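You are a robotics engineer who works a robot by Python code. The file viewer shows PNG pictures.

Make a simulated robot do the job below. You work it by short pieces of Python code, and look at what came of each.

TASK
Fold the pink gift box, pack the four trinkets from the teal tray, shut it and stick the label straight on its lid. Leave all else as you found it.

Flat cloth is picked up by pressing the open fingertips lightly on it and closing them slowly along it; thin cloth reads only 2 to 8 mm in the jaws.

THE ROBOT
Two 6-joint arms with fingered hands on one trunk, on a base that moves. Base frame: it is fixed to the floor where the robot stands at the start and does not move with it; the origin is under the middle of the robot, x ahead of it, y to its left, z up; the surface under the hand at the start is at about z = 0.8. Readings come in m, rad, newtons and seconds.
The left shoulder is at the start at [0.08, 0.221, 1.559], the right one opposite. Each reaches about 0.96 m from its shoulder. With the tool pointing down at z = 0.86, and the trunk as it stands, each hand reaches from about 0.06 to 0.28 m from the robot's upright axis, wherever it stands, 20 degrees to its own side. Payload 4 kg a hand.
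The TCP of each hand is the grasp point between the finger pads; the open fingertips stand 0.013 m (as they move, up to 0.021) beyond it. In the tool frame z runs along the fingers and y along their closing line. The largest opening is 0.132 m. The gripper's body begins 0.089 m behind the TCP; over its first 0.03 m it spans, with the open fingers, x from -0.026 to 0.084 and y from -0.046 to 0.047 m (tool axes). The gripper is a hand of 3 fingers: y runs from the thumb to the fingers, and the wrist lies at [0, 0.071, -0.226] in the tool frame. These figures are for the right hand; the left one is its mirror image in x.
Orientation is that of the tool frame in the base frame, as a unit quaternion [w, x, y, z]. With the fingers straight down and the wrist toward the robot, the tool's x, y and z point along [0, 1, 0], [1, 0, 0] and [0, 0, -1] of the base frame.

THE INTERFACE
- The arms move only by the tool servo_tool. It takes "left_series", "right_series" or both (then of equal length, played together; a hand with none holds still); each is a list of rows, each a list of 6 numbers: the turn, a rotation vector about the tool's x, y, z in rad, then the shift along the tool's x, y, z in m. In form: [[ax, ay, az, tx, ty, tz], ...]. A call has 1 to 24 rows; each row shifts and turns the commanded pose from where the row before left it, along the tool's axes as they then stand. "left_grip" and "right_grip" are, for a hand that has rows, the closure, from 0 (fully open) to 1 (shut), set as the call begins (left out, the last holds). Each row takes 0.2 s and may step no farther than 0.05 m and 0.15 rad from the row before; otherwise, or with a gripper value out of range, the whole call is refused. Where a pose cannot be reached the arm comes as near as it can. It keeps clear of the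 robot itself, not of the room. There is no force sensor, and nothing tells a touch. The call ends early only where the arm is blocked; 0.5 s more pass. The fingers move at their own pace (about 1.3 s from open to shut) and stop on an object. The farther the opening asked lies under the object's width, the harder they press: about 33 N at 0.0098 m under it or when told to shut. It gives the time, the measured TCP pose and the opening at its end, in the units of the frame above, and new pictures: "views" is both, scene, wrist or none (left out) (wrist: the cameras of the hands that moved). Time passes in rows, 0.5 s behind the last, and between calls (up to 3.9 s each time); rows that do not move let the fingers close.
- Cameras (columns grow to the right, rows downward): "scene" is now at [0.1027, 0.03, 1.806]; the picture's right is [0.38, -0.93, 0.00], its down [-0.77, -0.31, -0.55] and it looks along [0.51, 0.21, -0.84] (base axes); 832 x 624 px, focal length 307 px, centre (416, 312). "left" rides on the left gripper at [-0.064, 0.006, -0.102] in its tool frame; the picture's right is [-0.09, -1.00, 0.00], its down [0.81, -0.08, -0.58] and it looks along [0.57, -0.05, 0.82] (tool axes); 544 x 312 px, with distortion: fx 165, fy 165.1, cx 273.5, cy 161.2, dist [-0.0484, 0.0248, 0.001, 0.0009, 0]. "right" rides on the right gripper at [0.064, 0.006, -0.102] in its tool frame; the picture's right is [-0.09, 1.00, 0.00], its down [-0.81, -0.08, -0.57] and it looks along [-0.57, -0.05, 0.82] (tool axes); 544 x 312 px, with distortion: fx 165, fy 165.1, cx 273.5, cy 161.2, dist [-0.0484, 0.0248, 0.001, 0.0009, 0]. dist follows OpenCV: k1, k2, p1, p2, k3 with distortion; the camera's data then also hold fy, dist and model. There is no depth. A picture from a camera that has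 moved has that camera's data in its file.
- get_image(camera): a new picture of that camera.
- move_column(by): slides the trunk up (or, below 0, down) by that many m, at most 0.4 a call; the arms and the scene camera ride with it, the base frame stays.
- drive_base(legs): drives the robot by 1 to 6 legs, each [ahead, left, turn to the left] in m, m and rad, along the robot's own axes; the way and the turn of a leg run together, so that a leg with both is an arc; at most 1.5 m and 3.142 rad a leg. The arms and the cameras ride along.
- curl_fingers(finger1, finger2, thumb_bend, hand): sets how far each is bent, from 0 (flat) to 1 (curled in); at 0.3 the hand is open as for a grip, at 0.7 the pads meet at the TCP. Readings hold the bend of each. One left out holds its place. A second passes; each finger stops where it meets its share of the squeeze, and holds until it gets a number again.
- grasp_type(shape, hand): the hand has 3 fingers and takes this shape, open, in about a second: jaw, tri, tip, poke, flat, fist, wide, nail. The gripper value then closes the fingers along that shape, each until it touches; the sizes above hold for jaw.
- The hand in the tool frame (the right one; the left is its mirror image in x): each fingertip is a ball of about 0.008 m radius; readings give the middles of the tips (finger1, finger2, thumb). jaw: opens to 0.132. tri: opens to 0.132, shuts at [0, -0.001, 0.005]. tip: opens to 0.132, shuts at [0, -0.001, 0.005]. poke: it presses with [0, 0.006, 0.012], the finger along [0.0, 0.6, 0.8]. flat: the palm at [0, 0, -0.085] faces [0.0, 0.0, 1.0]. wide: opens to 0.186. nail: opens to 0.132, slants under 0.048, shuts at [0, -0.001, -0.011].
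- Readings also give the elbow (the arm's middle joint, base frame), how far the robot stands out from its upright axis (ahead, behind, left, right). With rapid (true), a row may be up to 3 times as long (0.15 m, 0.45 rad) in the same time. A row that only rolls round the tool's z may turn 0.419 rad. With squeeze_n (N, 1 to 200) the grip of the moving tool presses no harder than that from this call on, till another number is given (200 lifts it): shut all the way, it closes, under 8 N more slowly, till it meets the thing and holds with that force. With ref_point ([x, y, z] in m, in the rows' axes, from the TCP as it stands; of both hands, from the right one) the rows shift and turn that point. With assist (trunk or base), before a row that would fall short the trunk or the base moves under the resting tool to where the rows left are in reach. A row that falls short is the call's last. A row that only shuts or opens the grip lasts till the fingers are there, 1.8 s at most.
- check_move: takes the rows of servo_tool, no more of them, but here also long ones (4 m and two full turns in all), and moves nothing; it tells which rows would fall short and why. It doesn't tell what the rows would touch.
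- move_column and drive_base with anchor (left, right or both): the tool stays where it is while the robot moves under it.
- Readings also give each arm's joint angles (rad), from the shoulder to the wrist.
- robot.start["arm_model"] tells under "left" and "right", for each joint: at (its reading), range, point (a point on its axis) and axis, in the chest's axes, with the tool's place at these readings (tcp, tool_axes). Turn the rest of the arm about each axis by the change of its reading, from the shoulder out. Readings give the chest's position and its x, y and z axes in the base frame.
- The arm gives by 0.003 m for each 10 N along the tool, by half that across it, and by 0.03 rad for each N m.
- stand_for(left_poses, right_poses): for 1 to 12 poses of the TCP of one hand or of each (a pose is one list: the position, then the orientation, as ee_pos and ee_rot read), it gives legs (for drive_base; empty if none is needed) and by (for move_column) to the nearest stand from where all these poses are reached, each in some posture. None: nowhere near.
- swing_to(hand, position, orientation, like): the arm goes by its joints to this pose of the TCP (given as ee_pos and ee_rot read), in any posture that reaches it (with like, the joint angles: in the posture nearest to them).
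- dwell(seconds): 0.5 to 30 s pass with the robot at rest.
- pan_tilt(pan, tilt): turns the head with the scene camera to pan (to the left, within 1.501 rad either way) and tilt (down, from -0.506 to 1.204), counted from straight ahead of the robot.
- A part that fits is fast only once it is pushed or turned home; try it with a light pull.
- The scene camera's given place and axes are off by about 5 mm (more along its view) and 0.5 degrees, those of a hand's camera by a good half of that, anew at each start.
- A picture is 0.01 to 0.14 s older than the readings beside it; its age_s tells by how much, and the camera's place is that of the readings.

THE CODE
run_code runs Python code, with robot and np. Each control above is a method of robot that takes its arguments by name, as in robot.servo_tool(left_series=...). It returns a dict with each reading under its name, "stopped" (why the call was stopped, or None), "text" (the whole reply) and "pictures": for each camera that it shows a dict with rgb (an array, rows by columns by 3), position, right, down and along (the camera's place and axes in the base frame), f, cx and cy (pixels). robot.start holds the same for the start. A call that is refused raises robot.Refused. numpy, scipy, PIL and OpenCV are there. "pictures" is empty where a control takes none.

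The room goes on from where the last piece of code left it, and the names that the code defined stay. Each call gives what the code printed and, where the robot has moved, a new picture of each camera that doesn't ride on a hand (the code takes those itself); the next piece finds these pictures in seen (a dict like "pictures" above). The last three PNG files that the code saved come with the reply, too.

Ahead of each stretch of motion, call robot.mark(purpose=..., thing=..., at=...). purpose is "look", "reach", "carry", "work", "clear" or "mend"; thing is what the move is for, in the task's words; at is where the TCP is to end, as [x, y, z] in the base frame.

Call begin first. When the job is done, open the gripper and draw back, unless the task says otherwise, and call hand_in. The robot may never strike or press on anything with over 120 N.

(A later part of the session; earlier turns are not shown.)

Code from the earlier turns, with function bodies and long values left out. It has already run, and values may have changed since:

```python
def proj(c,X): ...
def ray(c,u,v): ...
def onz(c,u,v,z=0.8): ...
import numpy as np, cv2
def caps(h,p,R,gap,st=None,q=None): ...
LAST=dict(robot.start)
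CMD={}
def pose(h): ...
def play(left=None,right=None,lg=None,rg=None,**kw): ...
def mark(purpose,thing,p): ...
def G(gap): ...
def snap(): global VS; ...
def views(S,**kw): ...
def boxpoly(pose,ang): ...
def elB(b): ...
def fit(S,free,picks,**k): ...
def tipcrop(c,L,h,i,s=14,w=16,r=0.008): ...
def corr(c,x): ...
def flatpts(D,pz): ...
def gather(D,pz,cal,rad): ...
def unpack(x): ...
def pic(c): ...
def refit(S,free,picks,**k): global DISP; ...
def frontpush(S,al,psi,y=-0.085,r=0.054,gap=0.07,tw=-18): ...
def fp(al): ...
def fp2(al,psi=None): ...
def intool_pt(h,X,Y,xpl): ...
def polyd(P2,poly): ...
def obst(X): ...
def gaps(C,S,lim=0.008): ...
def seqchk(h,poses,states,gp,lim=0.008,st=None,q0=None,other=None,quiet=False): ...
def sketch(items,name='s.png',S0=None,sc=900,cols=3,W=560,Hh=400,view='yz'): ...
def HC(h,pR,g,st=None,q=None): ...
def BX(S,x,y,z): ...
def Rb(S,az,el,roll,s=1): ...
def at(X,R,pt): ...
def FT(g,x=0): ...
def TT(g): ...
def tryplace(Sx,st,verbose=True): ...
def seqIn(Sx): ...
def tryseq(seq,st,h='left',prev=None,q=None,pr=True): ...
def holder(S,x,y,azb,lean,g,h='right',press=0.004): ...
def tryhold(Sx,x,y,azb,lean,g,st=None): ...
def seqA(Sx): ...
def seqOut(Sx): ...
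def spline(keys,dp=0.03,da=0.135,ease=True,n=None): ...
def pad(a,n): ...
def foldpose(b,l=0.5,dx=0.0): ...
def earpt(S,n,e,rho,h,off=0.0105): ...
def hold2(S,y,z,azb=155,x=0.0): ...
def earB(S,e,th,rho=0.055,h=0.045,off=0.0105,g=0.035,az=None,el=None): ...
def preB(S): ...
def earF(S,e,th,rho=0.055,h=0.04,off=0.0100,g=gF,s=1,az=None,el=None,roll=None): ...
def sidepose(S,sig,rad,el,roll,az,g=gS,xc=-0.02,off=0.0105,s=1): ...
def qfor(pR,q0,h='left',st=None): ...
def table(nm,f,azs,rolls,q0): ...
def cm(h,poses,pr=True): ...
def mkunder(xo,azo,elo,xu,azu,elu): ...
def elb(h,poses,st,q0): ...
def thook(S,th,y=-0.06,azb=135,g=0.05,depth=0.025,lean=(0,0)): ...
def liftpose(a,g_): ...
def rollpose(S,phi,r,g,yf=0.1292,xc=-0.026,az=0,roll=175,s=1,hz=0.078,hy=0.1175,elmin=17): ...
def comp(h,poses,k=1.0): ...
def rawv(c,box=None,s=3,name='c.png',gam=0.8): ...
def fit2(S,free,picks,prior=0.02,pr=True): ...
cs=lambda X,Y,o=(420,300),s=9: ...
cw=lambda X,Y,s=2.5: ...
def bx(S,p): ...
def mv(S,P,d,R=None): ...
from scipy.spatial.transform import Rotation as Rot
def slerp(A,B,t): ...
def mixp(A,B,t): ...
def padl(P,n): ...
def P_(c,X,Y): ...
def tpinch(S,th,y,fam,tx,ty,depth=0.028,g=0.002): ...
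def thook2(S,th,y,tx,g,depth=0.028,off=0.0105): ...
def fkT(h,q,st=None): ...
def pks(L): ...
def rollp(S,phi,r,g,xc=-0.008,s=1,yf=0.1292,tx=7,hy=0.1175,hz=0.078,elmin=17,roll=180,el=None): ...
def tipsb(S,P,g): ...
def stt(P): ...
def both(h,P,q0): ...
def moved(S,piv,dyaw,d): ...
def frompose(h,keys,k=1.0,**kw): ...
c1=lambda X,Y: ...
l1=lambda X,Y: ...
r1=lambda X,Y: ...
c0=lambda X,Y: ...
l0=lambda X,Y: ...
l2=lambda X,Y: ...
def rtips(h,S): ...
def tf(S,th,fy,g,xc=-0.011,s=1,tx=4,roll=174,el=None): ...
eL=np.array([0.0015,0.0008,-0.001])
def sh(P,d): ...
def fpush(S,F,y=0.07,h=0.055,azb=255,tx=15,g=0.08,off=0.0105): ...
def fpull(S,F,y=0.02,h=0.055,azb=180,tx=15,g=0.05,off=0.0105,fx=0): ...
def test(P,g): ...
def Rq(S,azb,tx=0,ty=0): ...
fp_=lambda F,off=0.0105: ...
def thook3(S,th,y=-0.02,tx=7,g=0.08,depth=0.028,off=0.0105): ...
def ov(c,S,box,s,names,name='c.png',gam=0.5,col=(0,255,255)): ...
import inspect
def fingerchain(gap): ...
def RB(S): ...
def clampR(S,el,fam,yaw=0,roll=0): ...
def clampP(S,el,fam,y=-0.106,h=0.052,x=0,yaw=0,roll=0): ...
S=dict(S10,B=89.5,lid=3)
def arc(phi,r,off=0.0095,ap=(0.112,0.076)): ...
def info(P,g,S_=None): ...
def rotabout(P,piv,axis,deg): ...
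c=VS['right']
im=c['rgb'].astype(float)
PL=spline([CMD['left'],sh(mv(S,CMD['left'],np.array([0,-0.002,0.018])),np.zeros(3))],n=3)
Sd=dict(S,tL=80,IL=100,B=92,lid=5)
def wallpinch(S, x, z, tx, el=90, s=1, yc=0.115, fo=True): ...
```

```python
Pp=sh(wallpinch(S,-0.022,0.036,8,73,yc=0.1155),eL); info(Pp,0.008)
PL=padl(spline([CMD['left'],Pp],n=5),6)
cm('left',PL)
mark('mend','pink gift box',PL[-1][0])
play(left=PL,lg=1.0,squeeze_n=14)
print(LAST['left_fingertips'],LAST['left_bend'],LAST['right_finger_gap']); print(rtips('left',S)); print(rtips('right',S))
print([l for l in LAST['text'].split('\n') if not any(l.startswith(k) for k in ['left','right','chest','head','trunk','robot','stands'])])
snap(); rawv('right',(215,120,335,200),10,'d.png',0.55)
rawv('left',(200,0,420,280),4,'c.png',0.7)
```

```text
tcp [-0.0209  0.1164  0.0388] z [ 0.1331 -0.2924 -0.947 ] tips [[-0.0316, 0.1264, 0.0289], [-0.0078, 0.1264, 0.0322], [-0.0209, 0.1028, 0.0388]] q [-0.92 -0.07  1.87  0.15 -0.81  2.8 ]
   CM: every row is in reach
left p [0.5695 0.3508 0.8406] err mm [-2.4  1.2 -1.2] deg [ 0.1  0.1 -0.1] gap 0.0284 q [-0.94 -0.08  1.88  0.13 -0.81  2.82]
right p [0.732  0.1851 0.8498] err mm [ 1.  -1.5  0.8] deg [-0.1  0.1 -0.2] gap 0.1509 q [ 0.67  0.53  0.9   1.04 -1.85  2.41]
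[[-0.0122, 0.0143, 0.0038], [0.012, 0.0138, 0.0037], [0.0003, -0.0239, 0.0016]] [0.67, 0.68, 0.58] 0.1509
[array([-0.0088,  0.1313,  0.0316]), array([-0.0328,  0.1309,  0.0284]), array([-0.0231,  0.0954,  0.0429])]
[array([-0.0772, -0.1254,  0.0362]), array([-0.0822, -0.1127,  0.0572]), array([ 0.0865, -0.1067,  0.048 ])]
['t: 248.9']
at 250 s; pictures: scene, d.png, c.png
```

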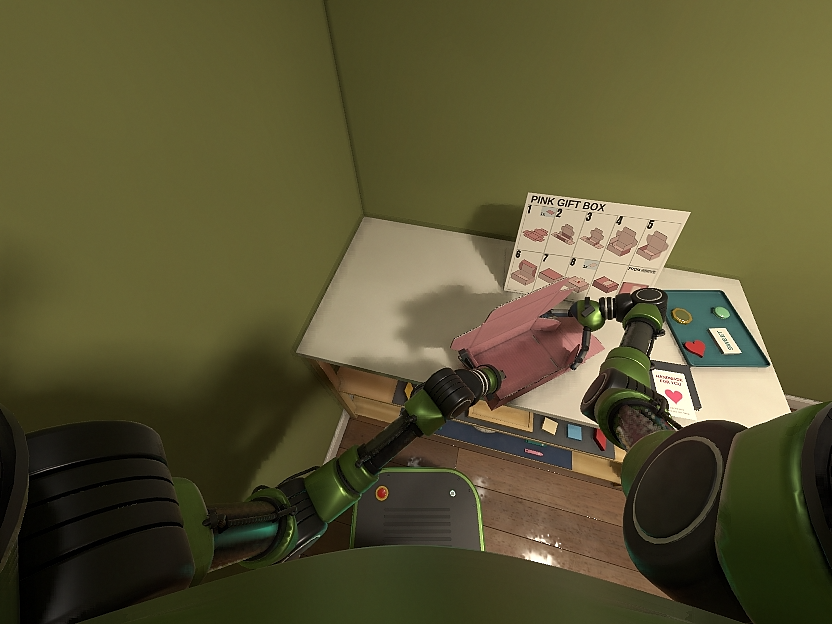

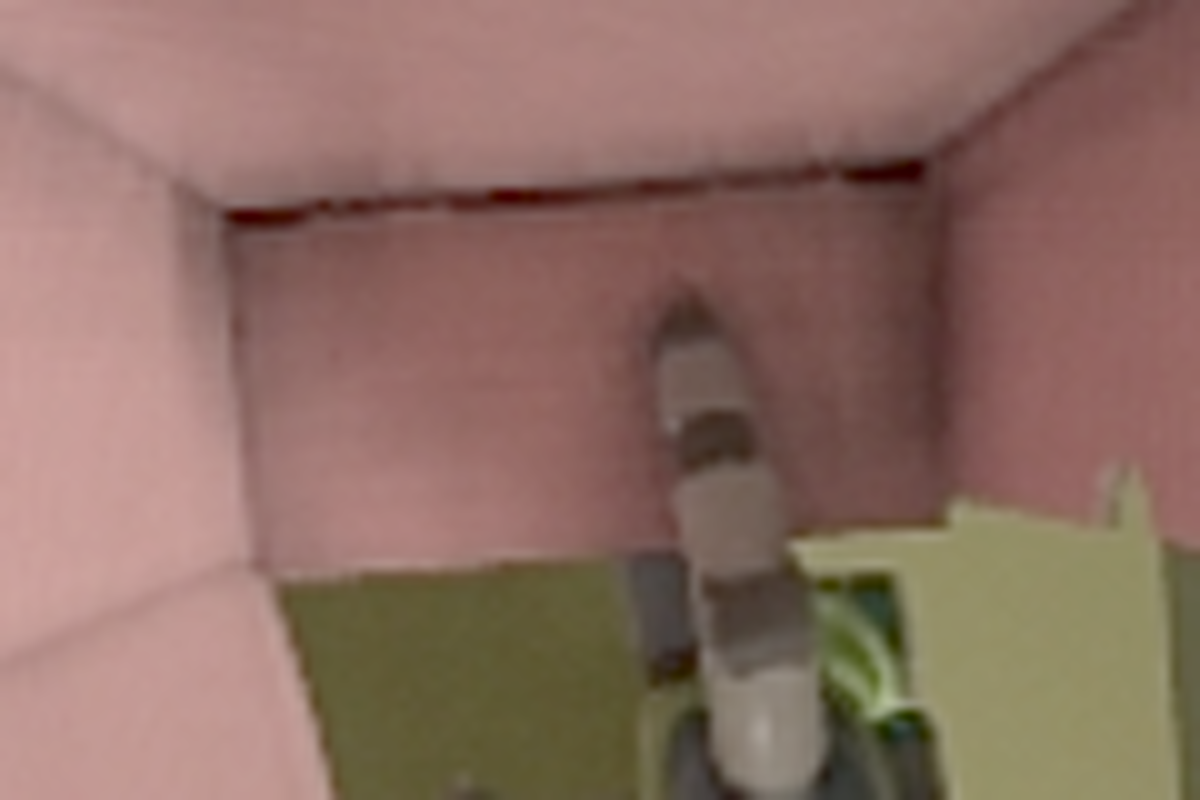

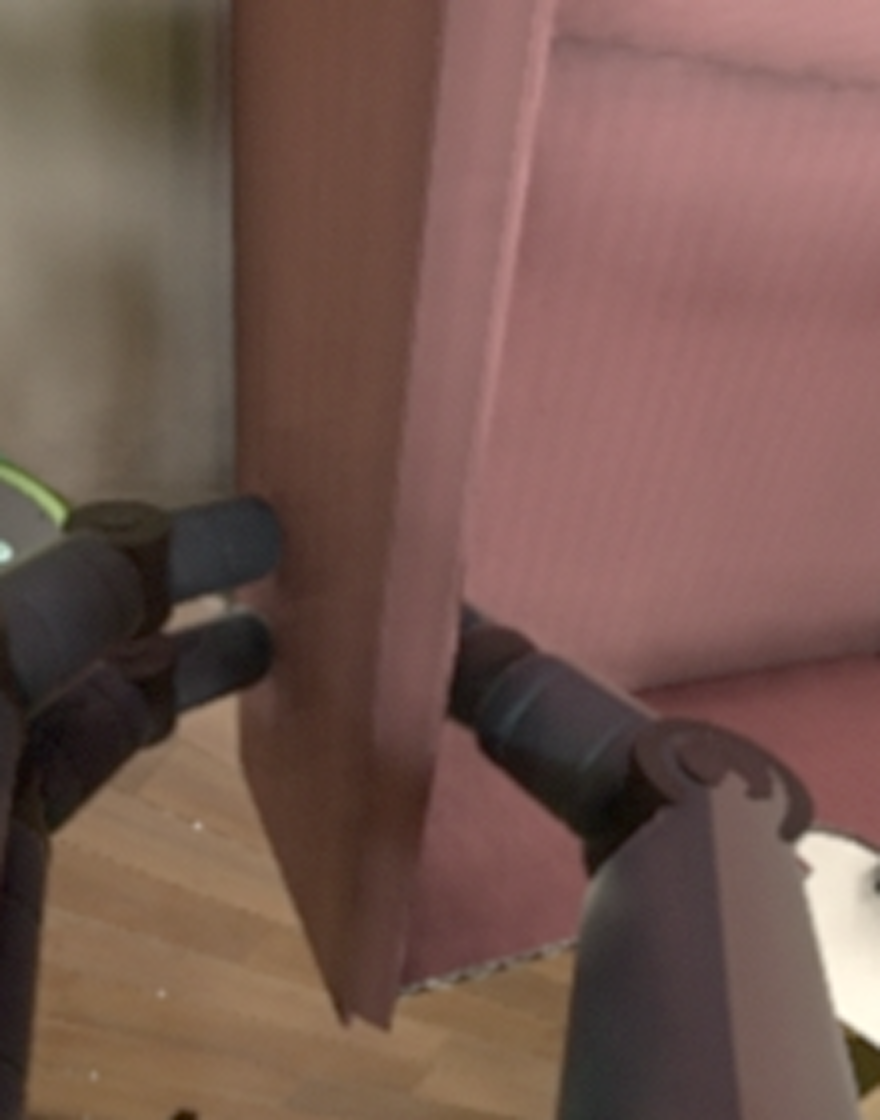

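```python
views(dict(S,tL=70,IL=98,F=92,B=92,lid=4,eFR=40,eBR=25))
rawv('right',(130,0,460,240),4,'d.png',0.7)
```

```text
at 250 s; pictures: a.png, b.png, d.png
```

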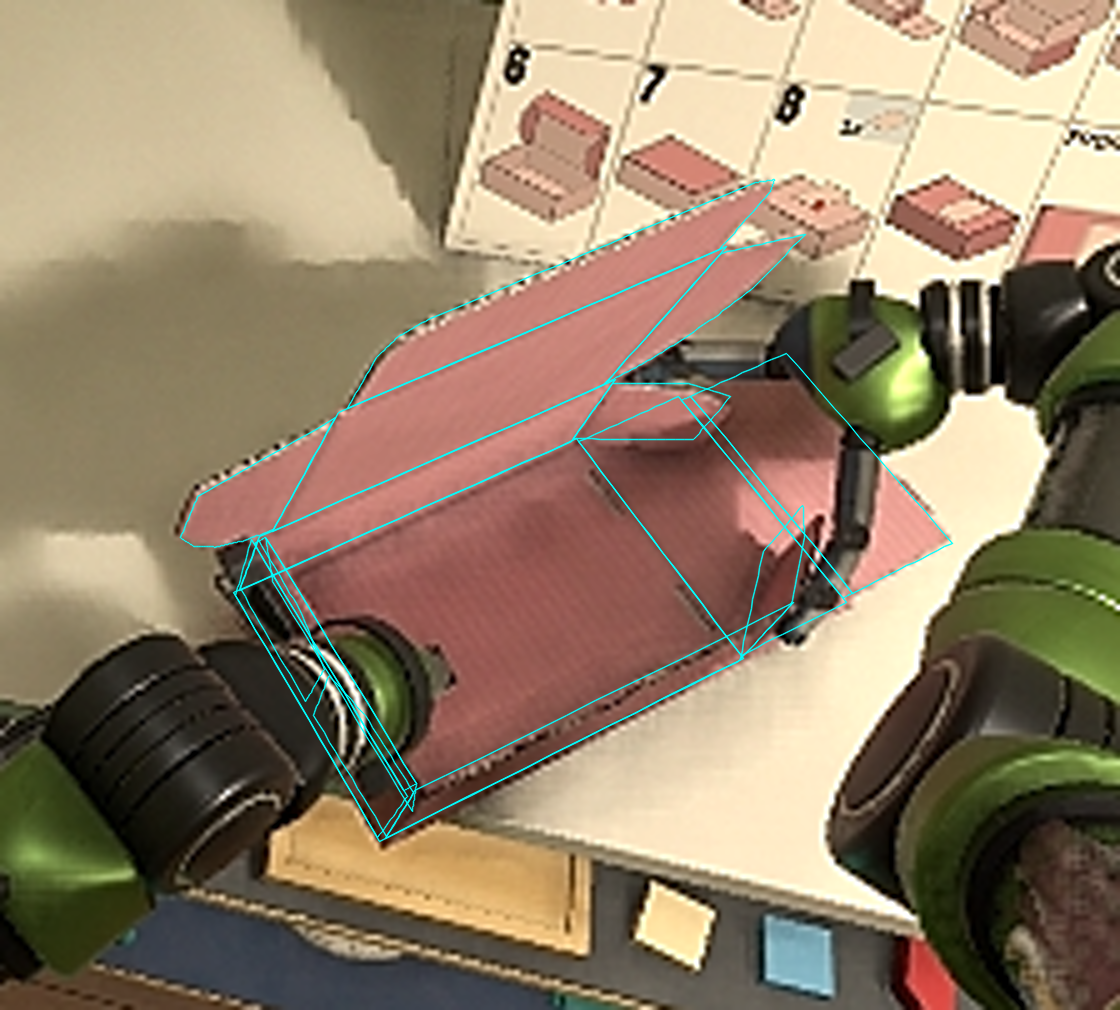

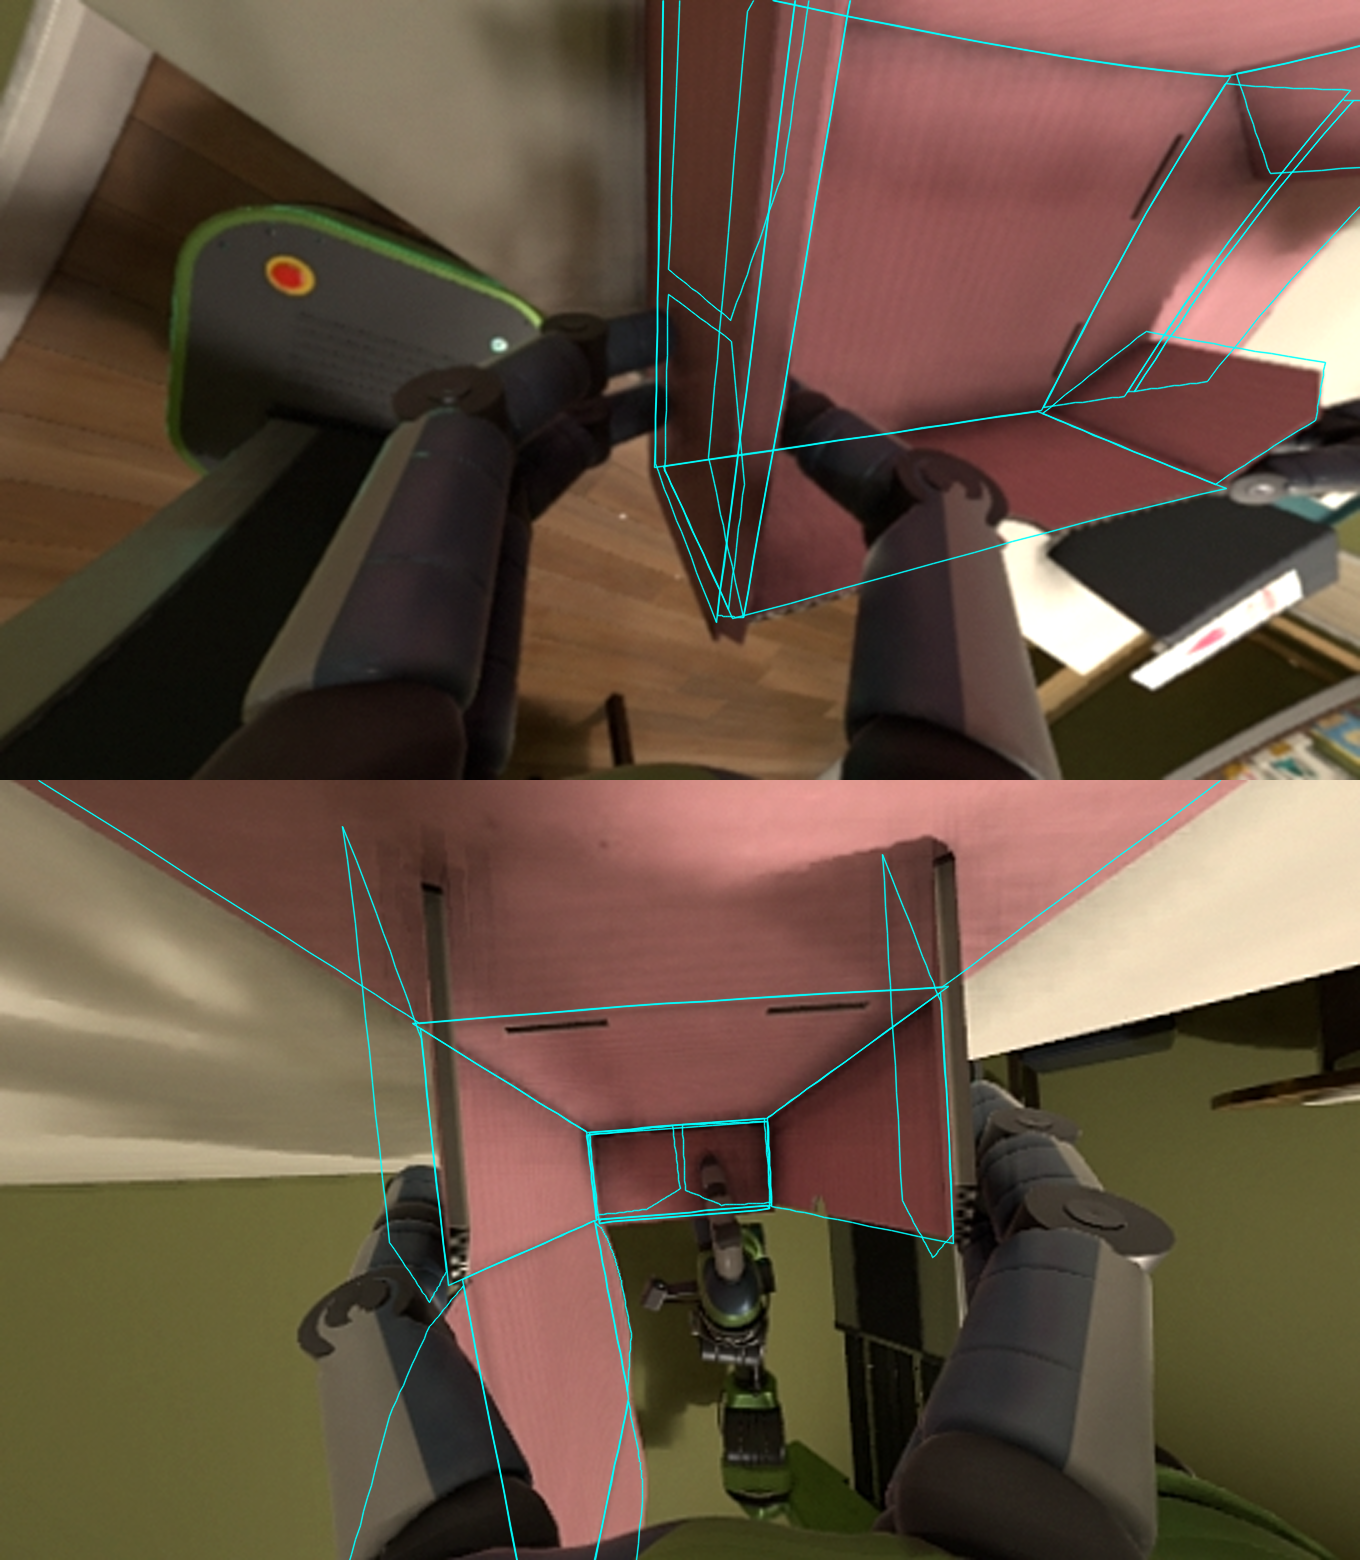

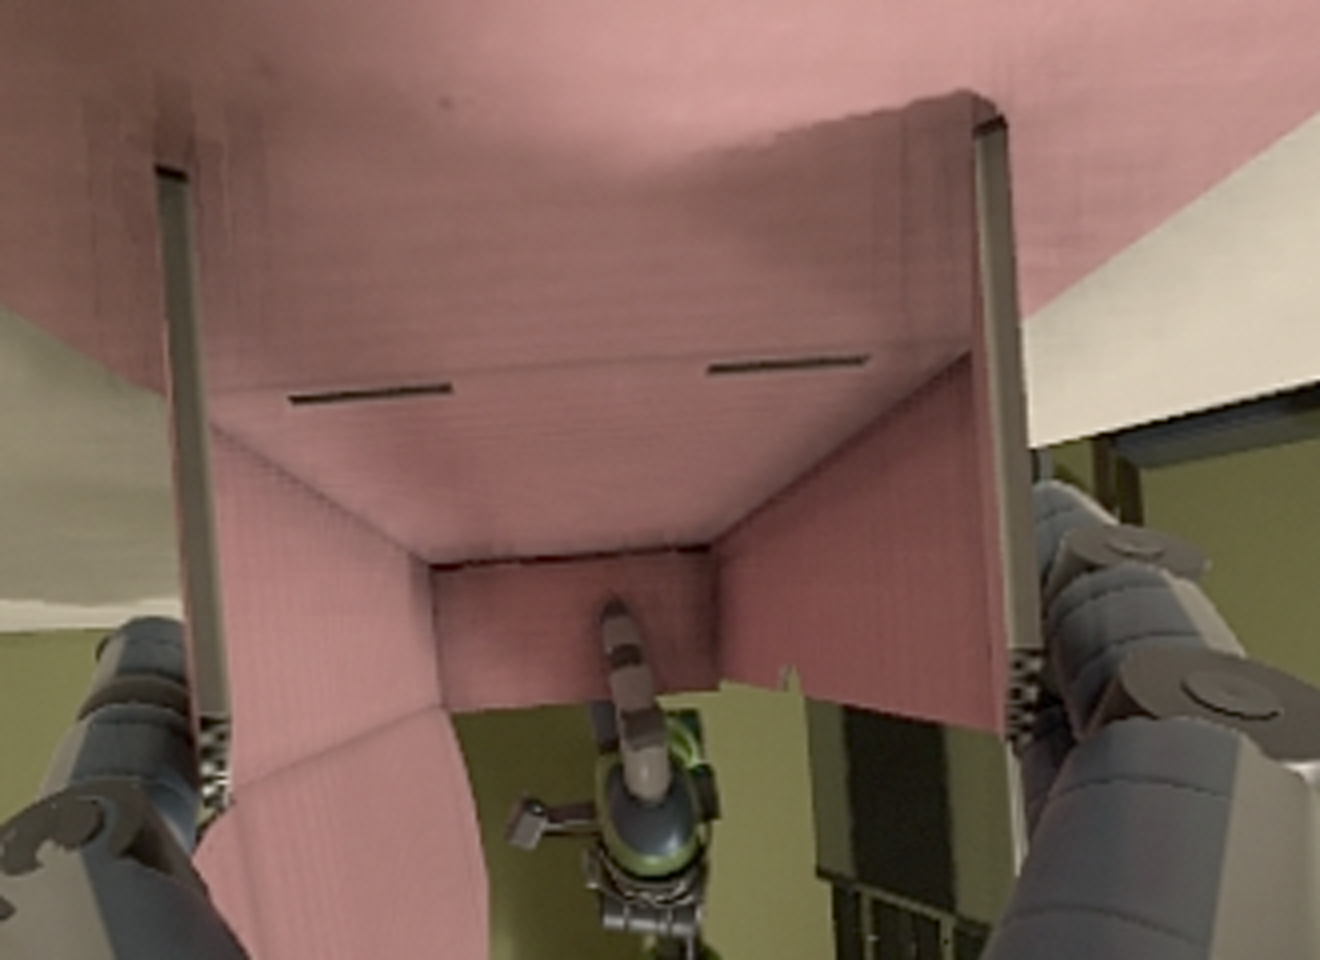

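```python
PL=padl(spline([CMD['left'],mv(S,CMD['left'],np.array([0,0.001,0.003]))],n=2),4)
play(left=PL,lg=1.0,squeeze_n=24)
print(LAST['left_fingertips'],LAST['left_bend'],LAST['right_finger_gap']); print(rtips('left',S)); print(rtips('right',S))
print([l for l in LAST['text'].split('\n') if not any(l.startswith(k) for k in ['left','right','chest','head','trunk','robot','stands'])])
snap(); rawv('right',(215,120,335,200),10,'d.png',0.55)
rawv('left',(200,0,420,280),4,'c.png',0.7)
```

```text
left p [0.5673 0.3524 0.8416] err mm [-3.9  1.9 -3.2] deg [ 0.6  0.4 -0.1] gap 0.0174 q [-0.94 -0.08  1.89  0.13 -0.83  2.82]
right p [0.7326 0.1833 0.8499] err mm [ 1.6 -3.3  0.9] deg [-0.1  0.2  0.1] gap 0.1526 q [ 0.67  0.54  0.89  1.04 -1.85  2.41]
[[-0.0119, 0.0074, 0.0047], [0.0118, 0.0069, 0.0027], [-0.0006, -0.0189, 0.0017]] [0.71, 0.71, 0.62] 0.1526
[array([-0.01  ,  0.127 ,  0.0337]), array([-0.0337,  0.1272,  0.0325]), array([-0.0227,  0.1027,  0.0423])]
[array([-0.0763, -0.1261,  0.036 ]), array([-0.0825, -0.1141,  0.0565]), array([ 0.0859, -0.1081,  0.0481])]
['t: 251.0']
at 251 s; pictures: scene, d.png, c.png
```

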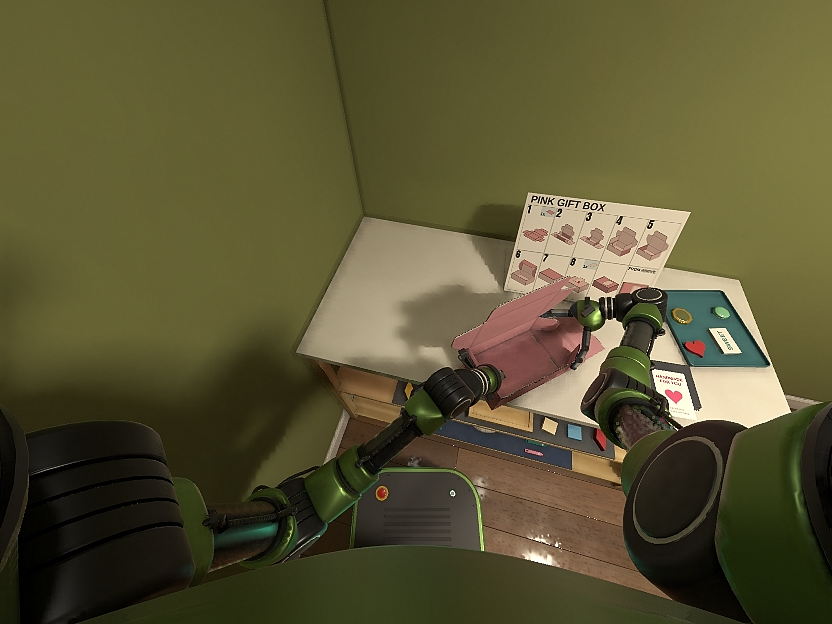

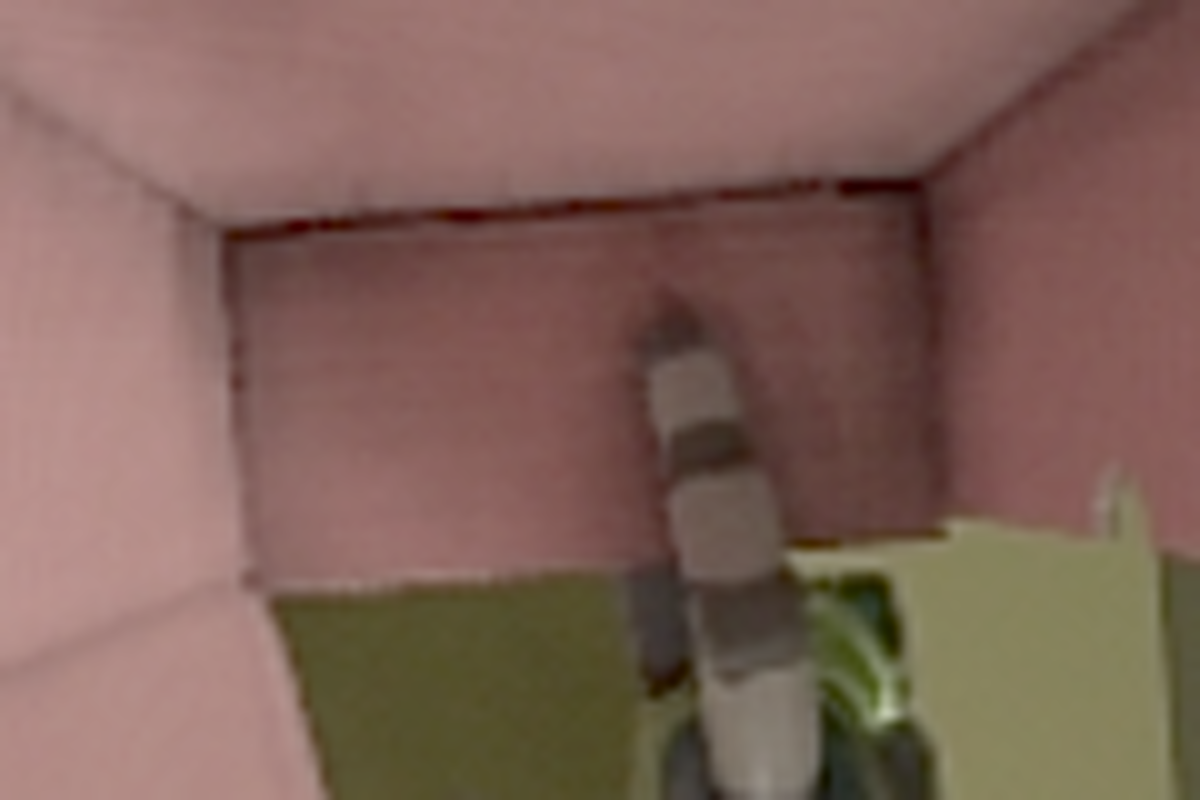

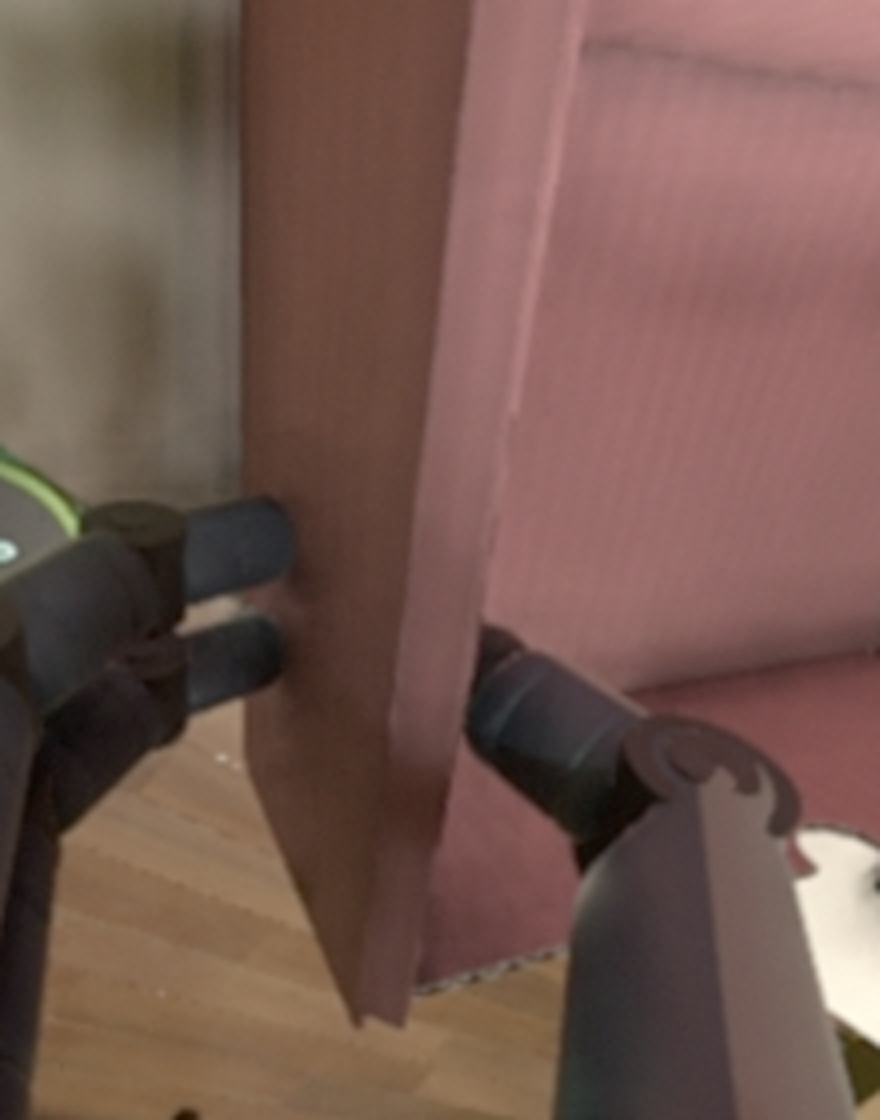

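```python
S=dict(S,tL=72,IL=106,F=91,B=91,lid=3)
R1=spline([CMD['right'],clampP(S,44,1,y=-0.158,h=0.046)],n=4)
R2=spline([R1[-1],clampP(S,44,1,y=-0.153,h=0.045),clampP(S,42,1,y=-0.13,h=0.044),clampP(S,40,1,y=-0.078,h=0.044)],n=9)
print([round(bx(S,p)[1],3) for p,_ in R2])
R2b=spline([R2[-1],clampP(S,40,1,y=-0.056,h=0.044)],n=4)
oth=HC('left',pose('left'),0.01)
Se=dict(S,eFR=165,eBR=165)
seqchk('right',R1+R2,[Se]*13,[0.15]*4+[0.12,0.09,0.06,0.03,0.03,0.03,0.03,0.03,0.03],lim=0.008,other=oth)
seqchk('right',R2b,[Se]*4,[0.05,0.07,0.085,0.085],lim=0.008,other=oth)
cm('right',R1+R2+R2b)
```

```text
[np.float64(-0.152), np.float64(-0.142), np.float64(-0.132), np.float64(-0.123), np.float64(-0.113), np.float64(-0.103), np.float64(-0.093), np.float64(-0.083), np.float64(-0.078)]
right 13 rows; ikerr 0.0001 margin [1.17 1.5  0.86 1.82 0.18 0.48] max step 0.04 other (np.float64(0.113), 'elbow', 'body', 12) q end [ 0.64  0.35  1.23  1.04 -1.79  2.53]
    ('f22', 'F') rows 0-1 min -4.5 mm at 0
    ('f22', 'eFR') rows 0-0 min -2.2 mm at 0
    ('th2', 'B') rows 0-0 min -2.7 mm at 0
    ('th2', 'eBR') rows 0-0 min 0.4 mm at 0
right 4 rows; ikerr 0.0001 margin [1.23 1.44 1.21 1.82 0.22 0.44] max step 0.03 other (np.float64(0.109), 'elbow', 'body', 2) q end [ 0.62  0.29  1.31  1.05 -1.78  2.56]
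    ('f10', 'eFR') rows 1-3 min 1.9 mm at 3
    ('f11', 'eFR') rows 1-3 min -4.8 mm at 3
    ('f12', 'eFR') rows 1-3 min -3.3 mm at 3
    ('f21', 'eFR') rows 1-3 min -9.1 mm at 3
    ('f22', 'eFR') rows 1-3 min -7.6 mm at 3
    ('th0', 'eBR') rows 1-3 min 1.0 mm at 3
    ('th1', 'eBR') rows 1-3 min -6.9 mm at 3
    ('th2', 'eBR') rows 1-3 min -5.4 mm at 3
    ('f20', 'eFR') rows 2-3 min 4.7 mm at 3
   CM: every row is in reach
at 251 s; pictures: scene
```

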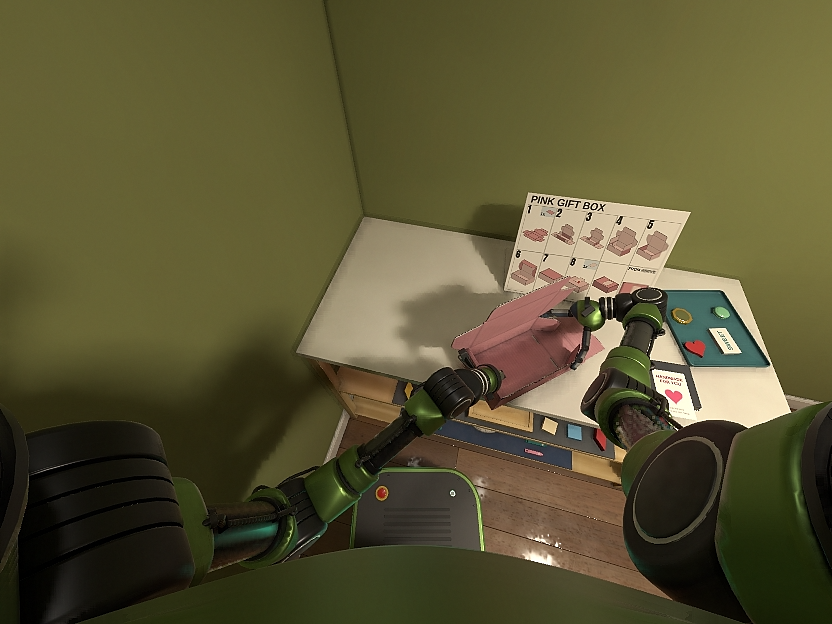

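```python
mark('work','pink gift box',R2b[-1][0])
PL=spline([CMD['left'],mv(S,CMD['left'],np.array([0,-0.002,-0.004]))],n=4)
play(left=PL,right=R1)
play(right=[R1[-1]]+R2,rg=1-0.03/0.186)
print(LAST['right_finger_gap'],rtips('right',S))
play(right=R2b,rg=1-0.070/0.186)
print(LAST['right_finger_gap'],rtips('right',S)); print(rtips('left',S))
snap(); views(dict(S,eFR=165,eBR=165))
```

```text
left p [0.5697 0.3495 0.8401] err mm [-2.8  0.7 -0.7] deg [ 0.2  0.  -0.1] gap 0.0167 q [-0.94 -0.08  1.88  0.13 -0.81  2.82]
right p [0.7577 0.1499 0.8506] err mm [-1.1  2.1  1.6] deg [0.1 0.1 0.1] gap 0.1458 q [ 0.71  0.54  0.97  0.98 -1.77  2.38]
left p [0.5698 0.3494 0.8399] err mm [-2.7  0.5 -0.9] deg [ 0.2  0.  -0.1] gap 0.015 q [-0.94 -0.08  1.88  0.13 -0.81  2.82]
right p [0.7099 0.2102 0.8479] err mm [ 0.8 -0.1  0.9] deg [-0.2 -0.2  0. ] gap 0.0271 q [ 0.65  0.34  1.24  1.04 -1.79  2.52]
0.0271 [array([-0.019 , -0.0839,  0.033 ]), array([-0.0179, -0.0673,  0.0513]), array([ 0.0193, -0.0762,  0.0428])]
left p [0.5697 0.3495 0.84  ] err mm [-2.7  0.6 -0.8] deg [ 0.1 -0.  -0.1] gap 0.0146 q [-0.94 -0.08  1.88  0.13 -0.81  2.82]
right p [0.6968 0.2276 0.8469] err mm [ 1.4 -0.1 -0.1] deg [-0.  -0.1 -0.1] gap 0.0493 q [ 0.63  0.28  1.33  1.05 -1.79  2.56]
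0.0493 [array([-0.0287, -0.0615,  0.0319]), array([-0.0318, -0.0465,  0.0504]), array([ 0.0318, -0.0556,  0.0423])]
[array([-0.0105,  0.1212,  0.0346]), array([-0.0348,  0.1218,  0.0315]), array([-0.0224,  0.0989,  0.0404])]
at 259 s; pictures: scene, a.png, b.png
```

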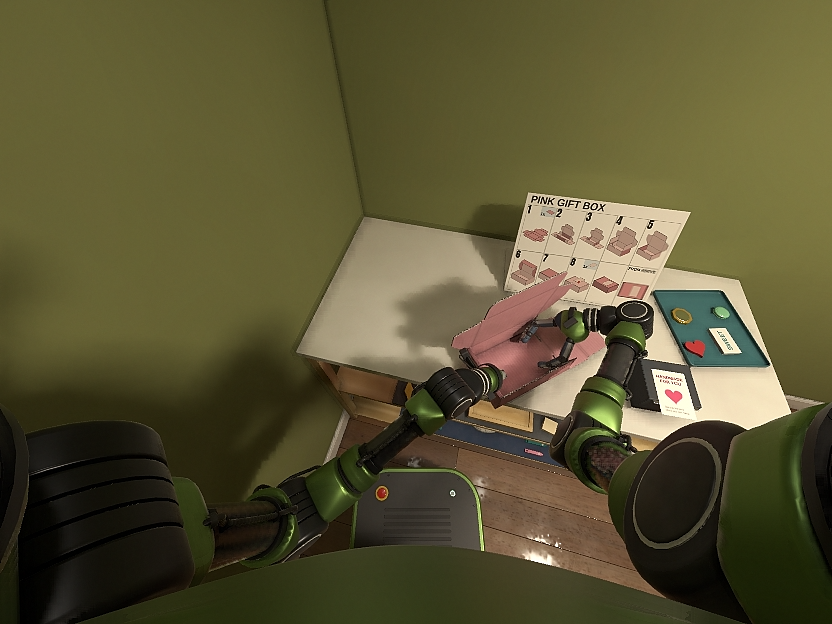

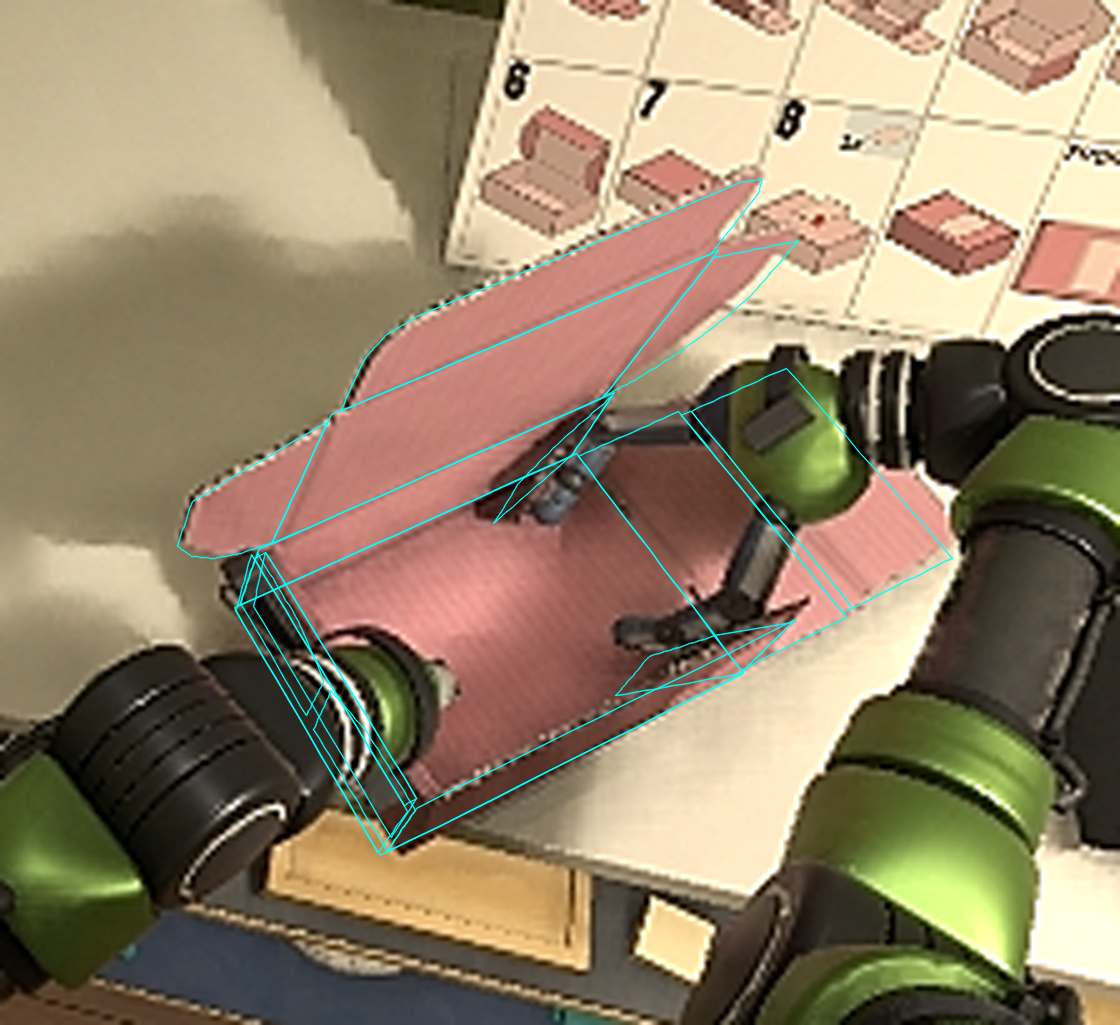

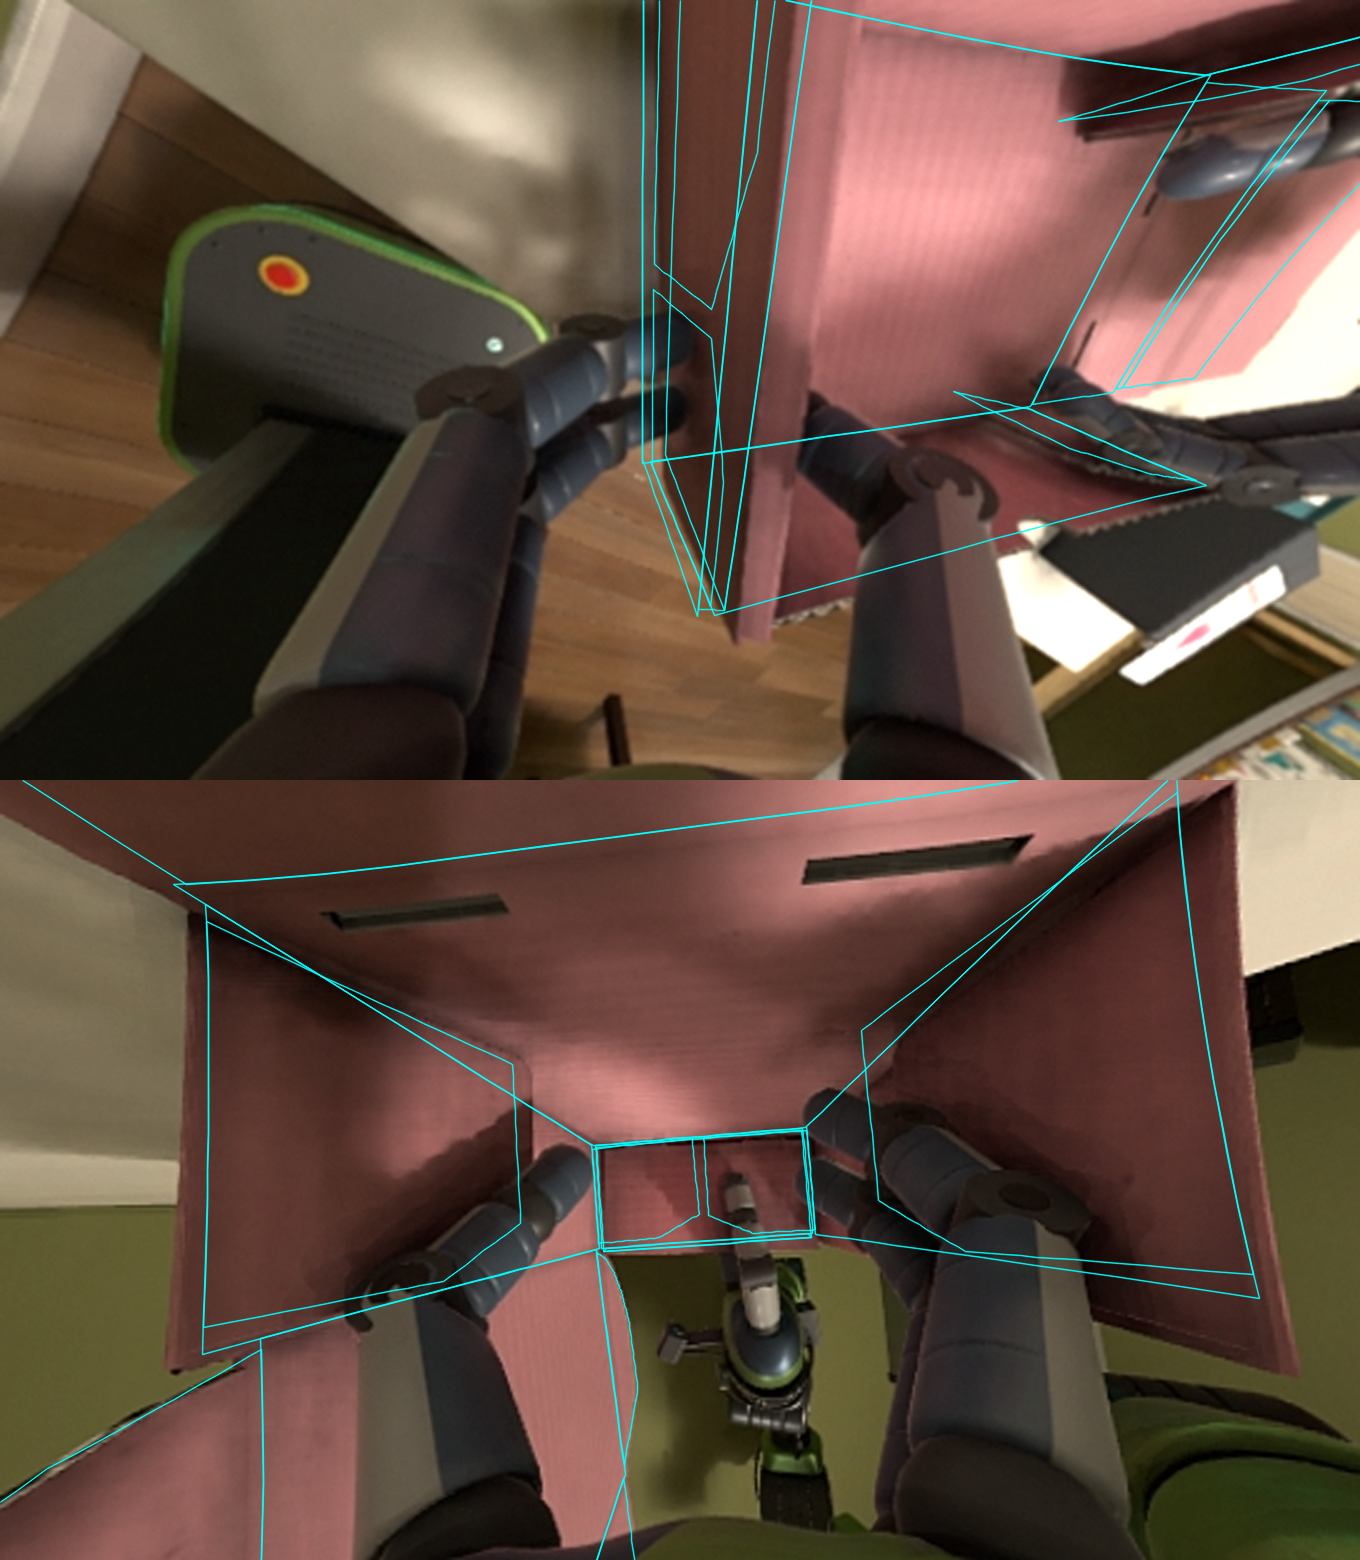

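```python
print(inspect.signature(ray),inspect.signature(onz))
c=VS['left']
for X,Y in [(793,30),(858,30),(736,630),(770,635),(765,330),(815,330)]:
    print(bx(S,onz(c,X/2.5,Y/2.5,0.803+0.078)))
c=VS['right']; p,R=pose('right')
def toolpt(X,Y,xt):
    r=ray(c,X/2.5,(Y-780)/2.5)
    o,d=(r if isinstance(r,tuple) else (c['position'],r))
    o=R.T@(o-p); d=R.T@d
    return o+d*(xt-o[0])/d[0]
print('f1 J1',toolpt(1015,1195,0.023),'f1 J2',toolpt(915,1115,0.02),'th J1',toolpt(385,1290,0.011),'th J2',toolpt(535,1205,0.009))
print(LAST['right_fingertips'])
```

```text
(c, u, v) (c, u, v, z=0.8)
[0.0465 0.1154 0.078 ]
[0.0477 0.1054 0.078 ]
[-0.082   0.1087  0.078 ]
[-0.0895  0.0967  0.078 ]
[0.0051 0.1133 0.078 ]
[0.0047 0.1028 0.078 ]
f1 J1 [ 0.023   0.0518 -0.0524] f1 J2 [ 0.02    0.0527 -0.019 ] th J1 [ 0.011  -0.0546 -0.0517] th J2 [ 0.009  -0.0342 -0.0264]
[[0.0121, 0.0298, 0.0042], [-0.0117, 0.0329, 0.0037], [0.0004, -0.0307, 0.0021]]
at 259 s; pictures: none, as the robot has not moved
```

```python
rawv('left',(240,0,544,280),4,'c.png',0.7)
rawv('right',(40,0,544,260),3,'d.png',0.6)
```

```text
at 259 s; pictures: c.png, d.png
```

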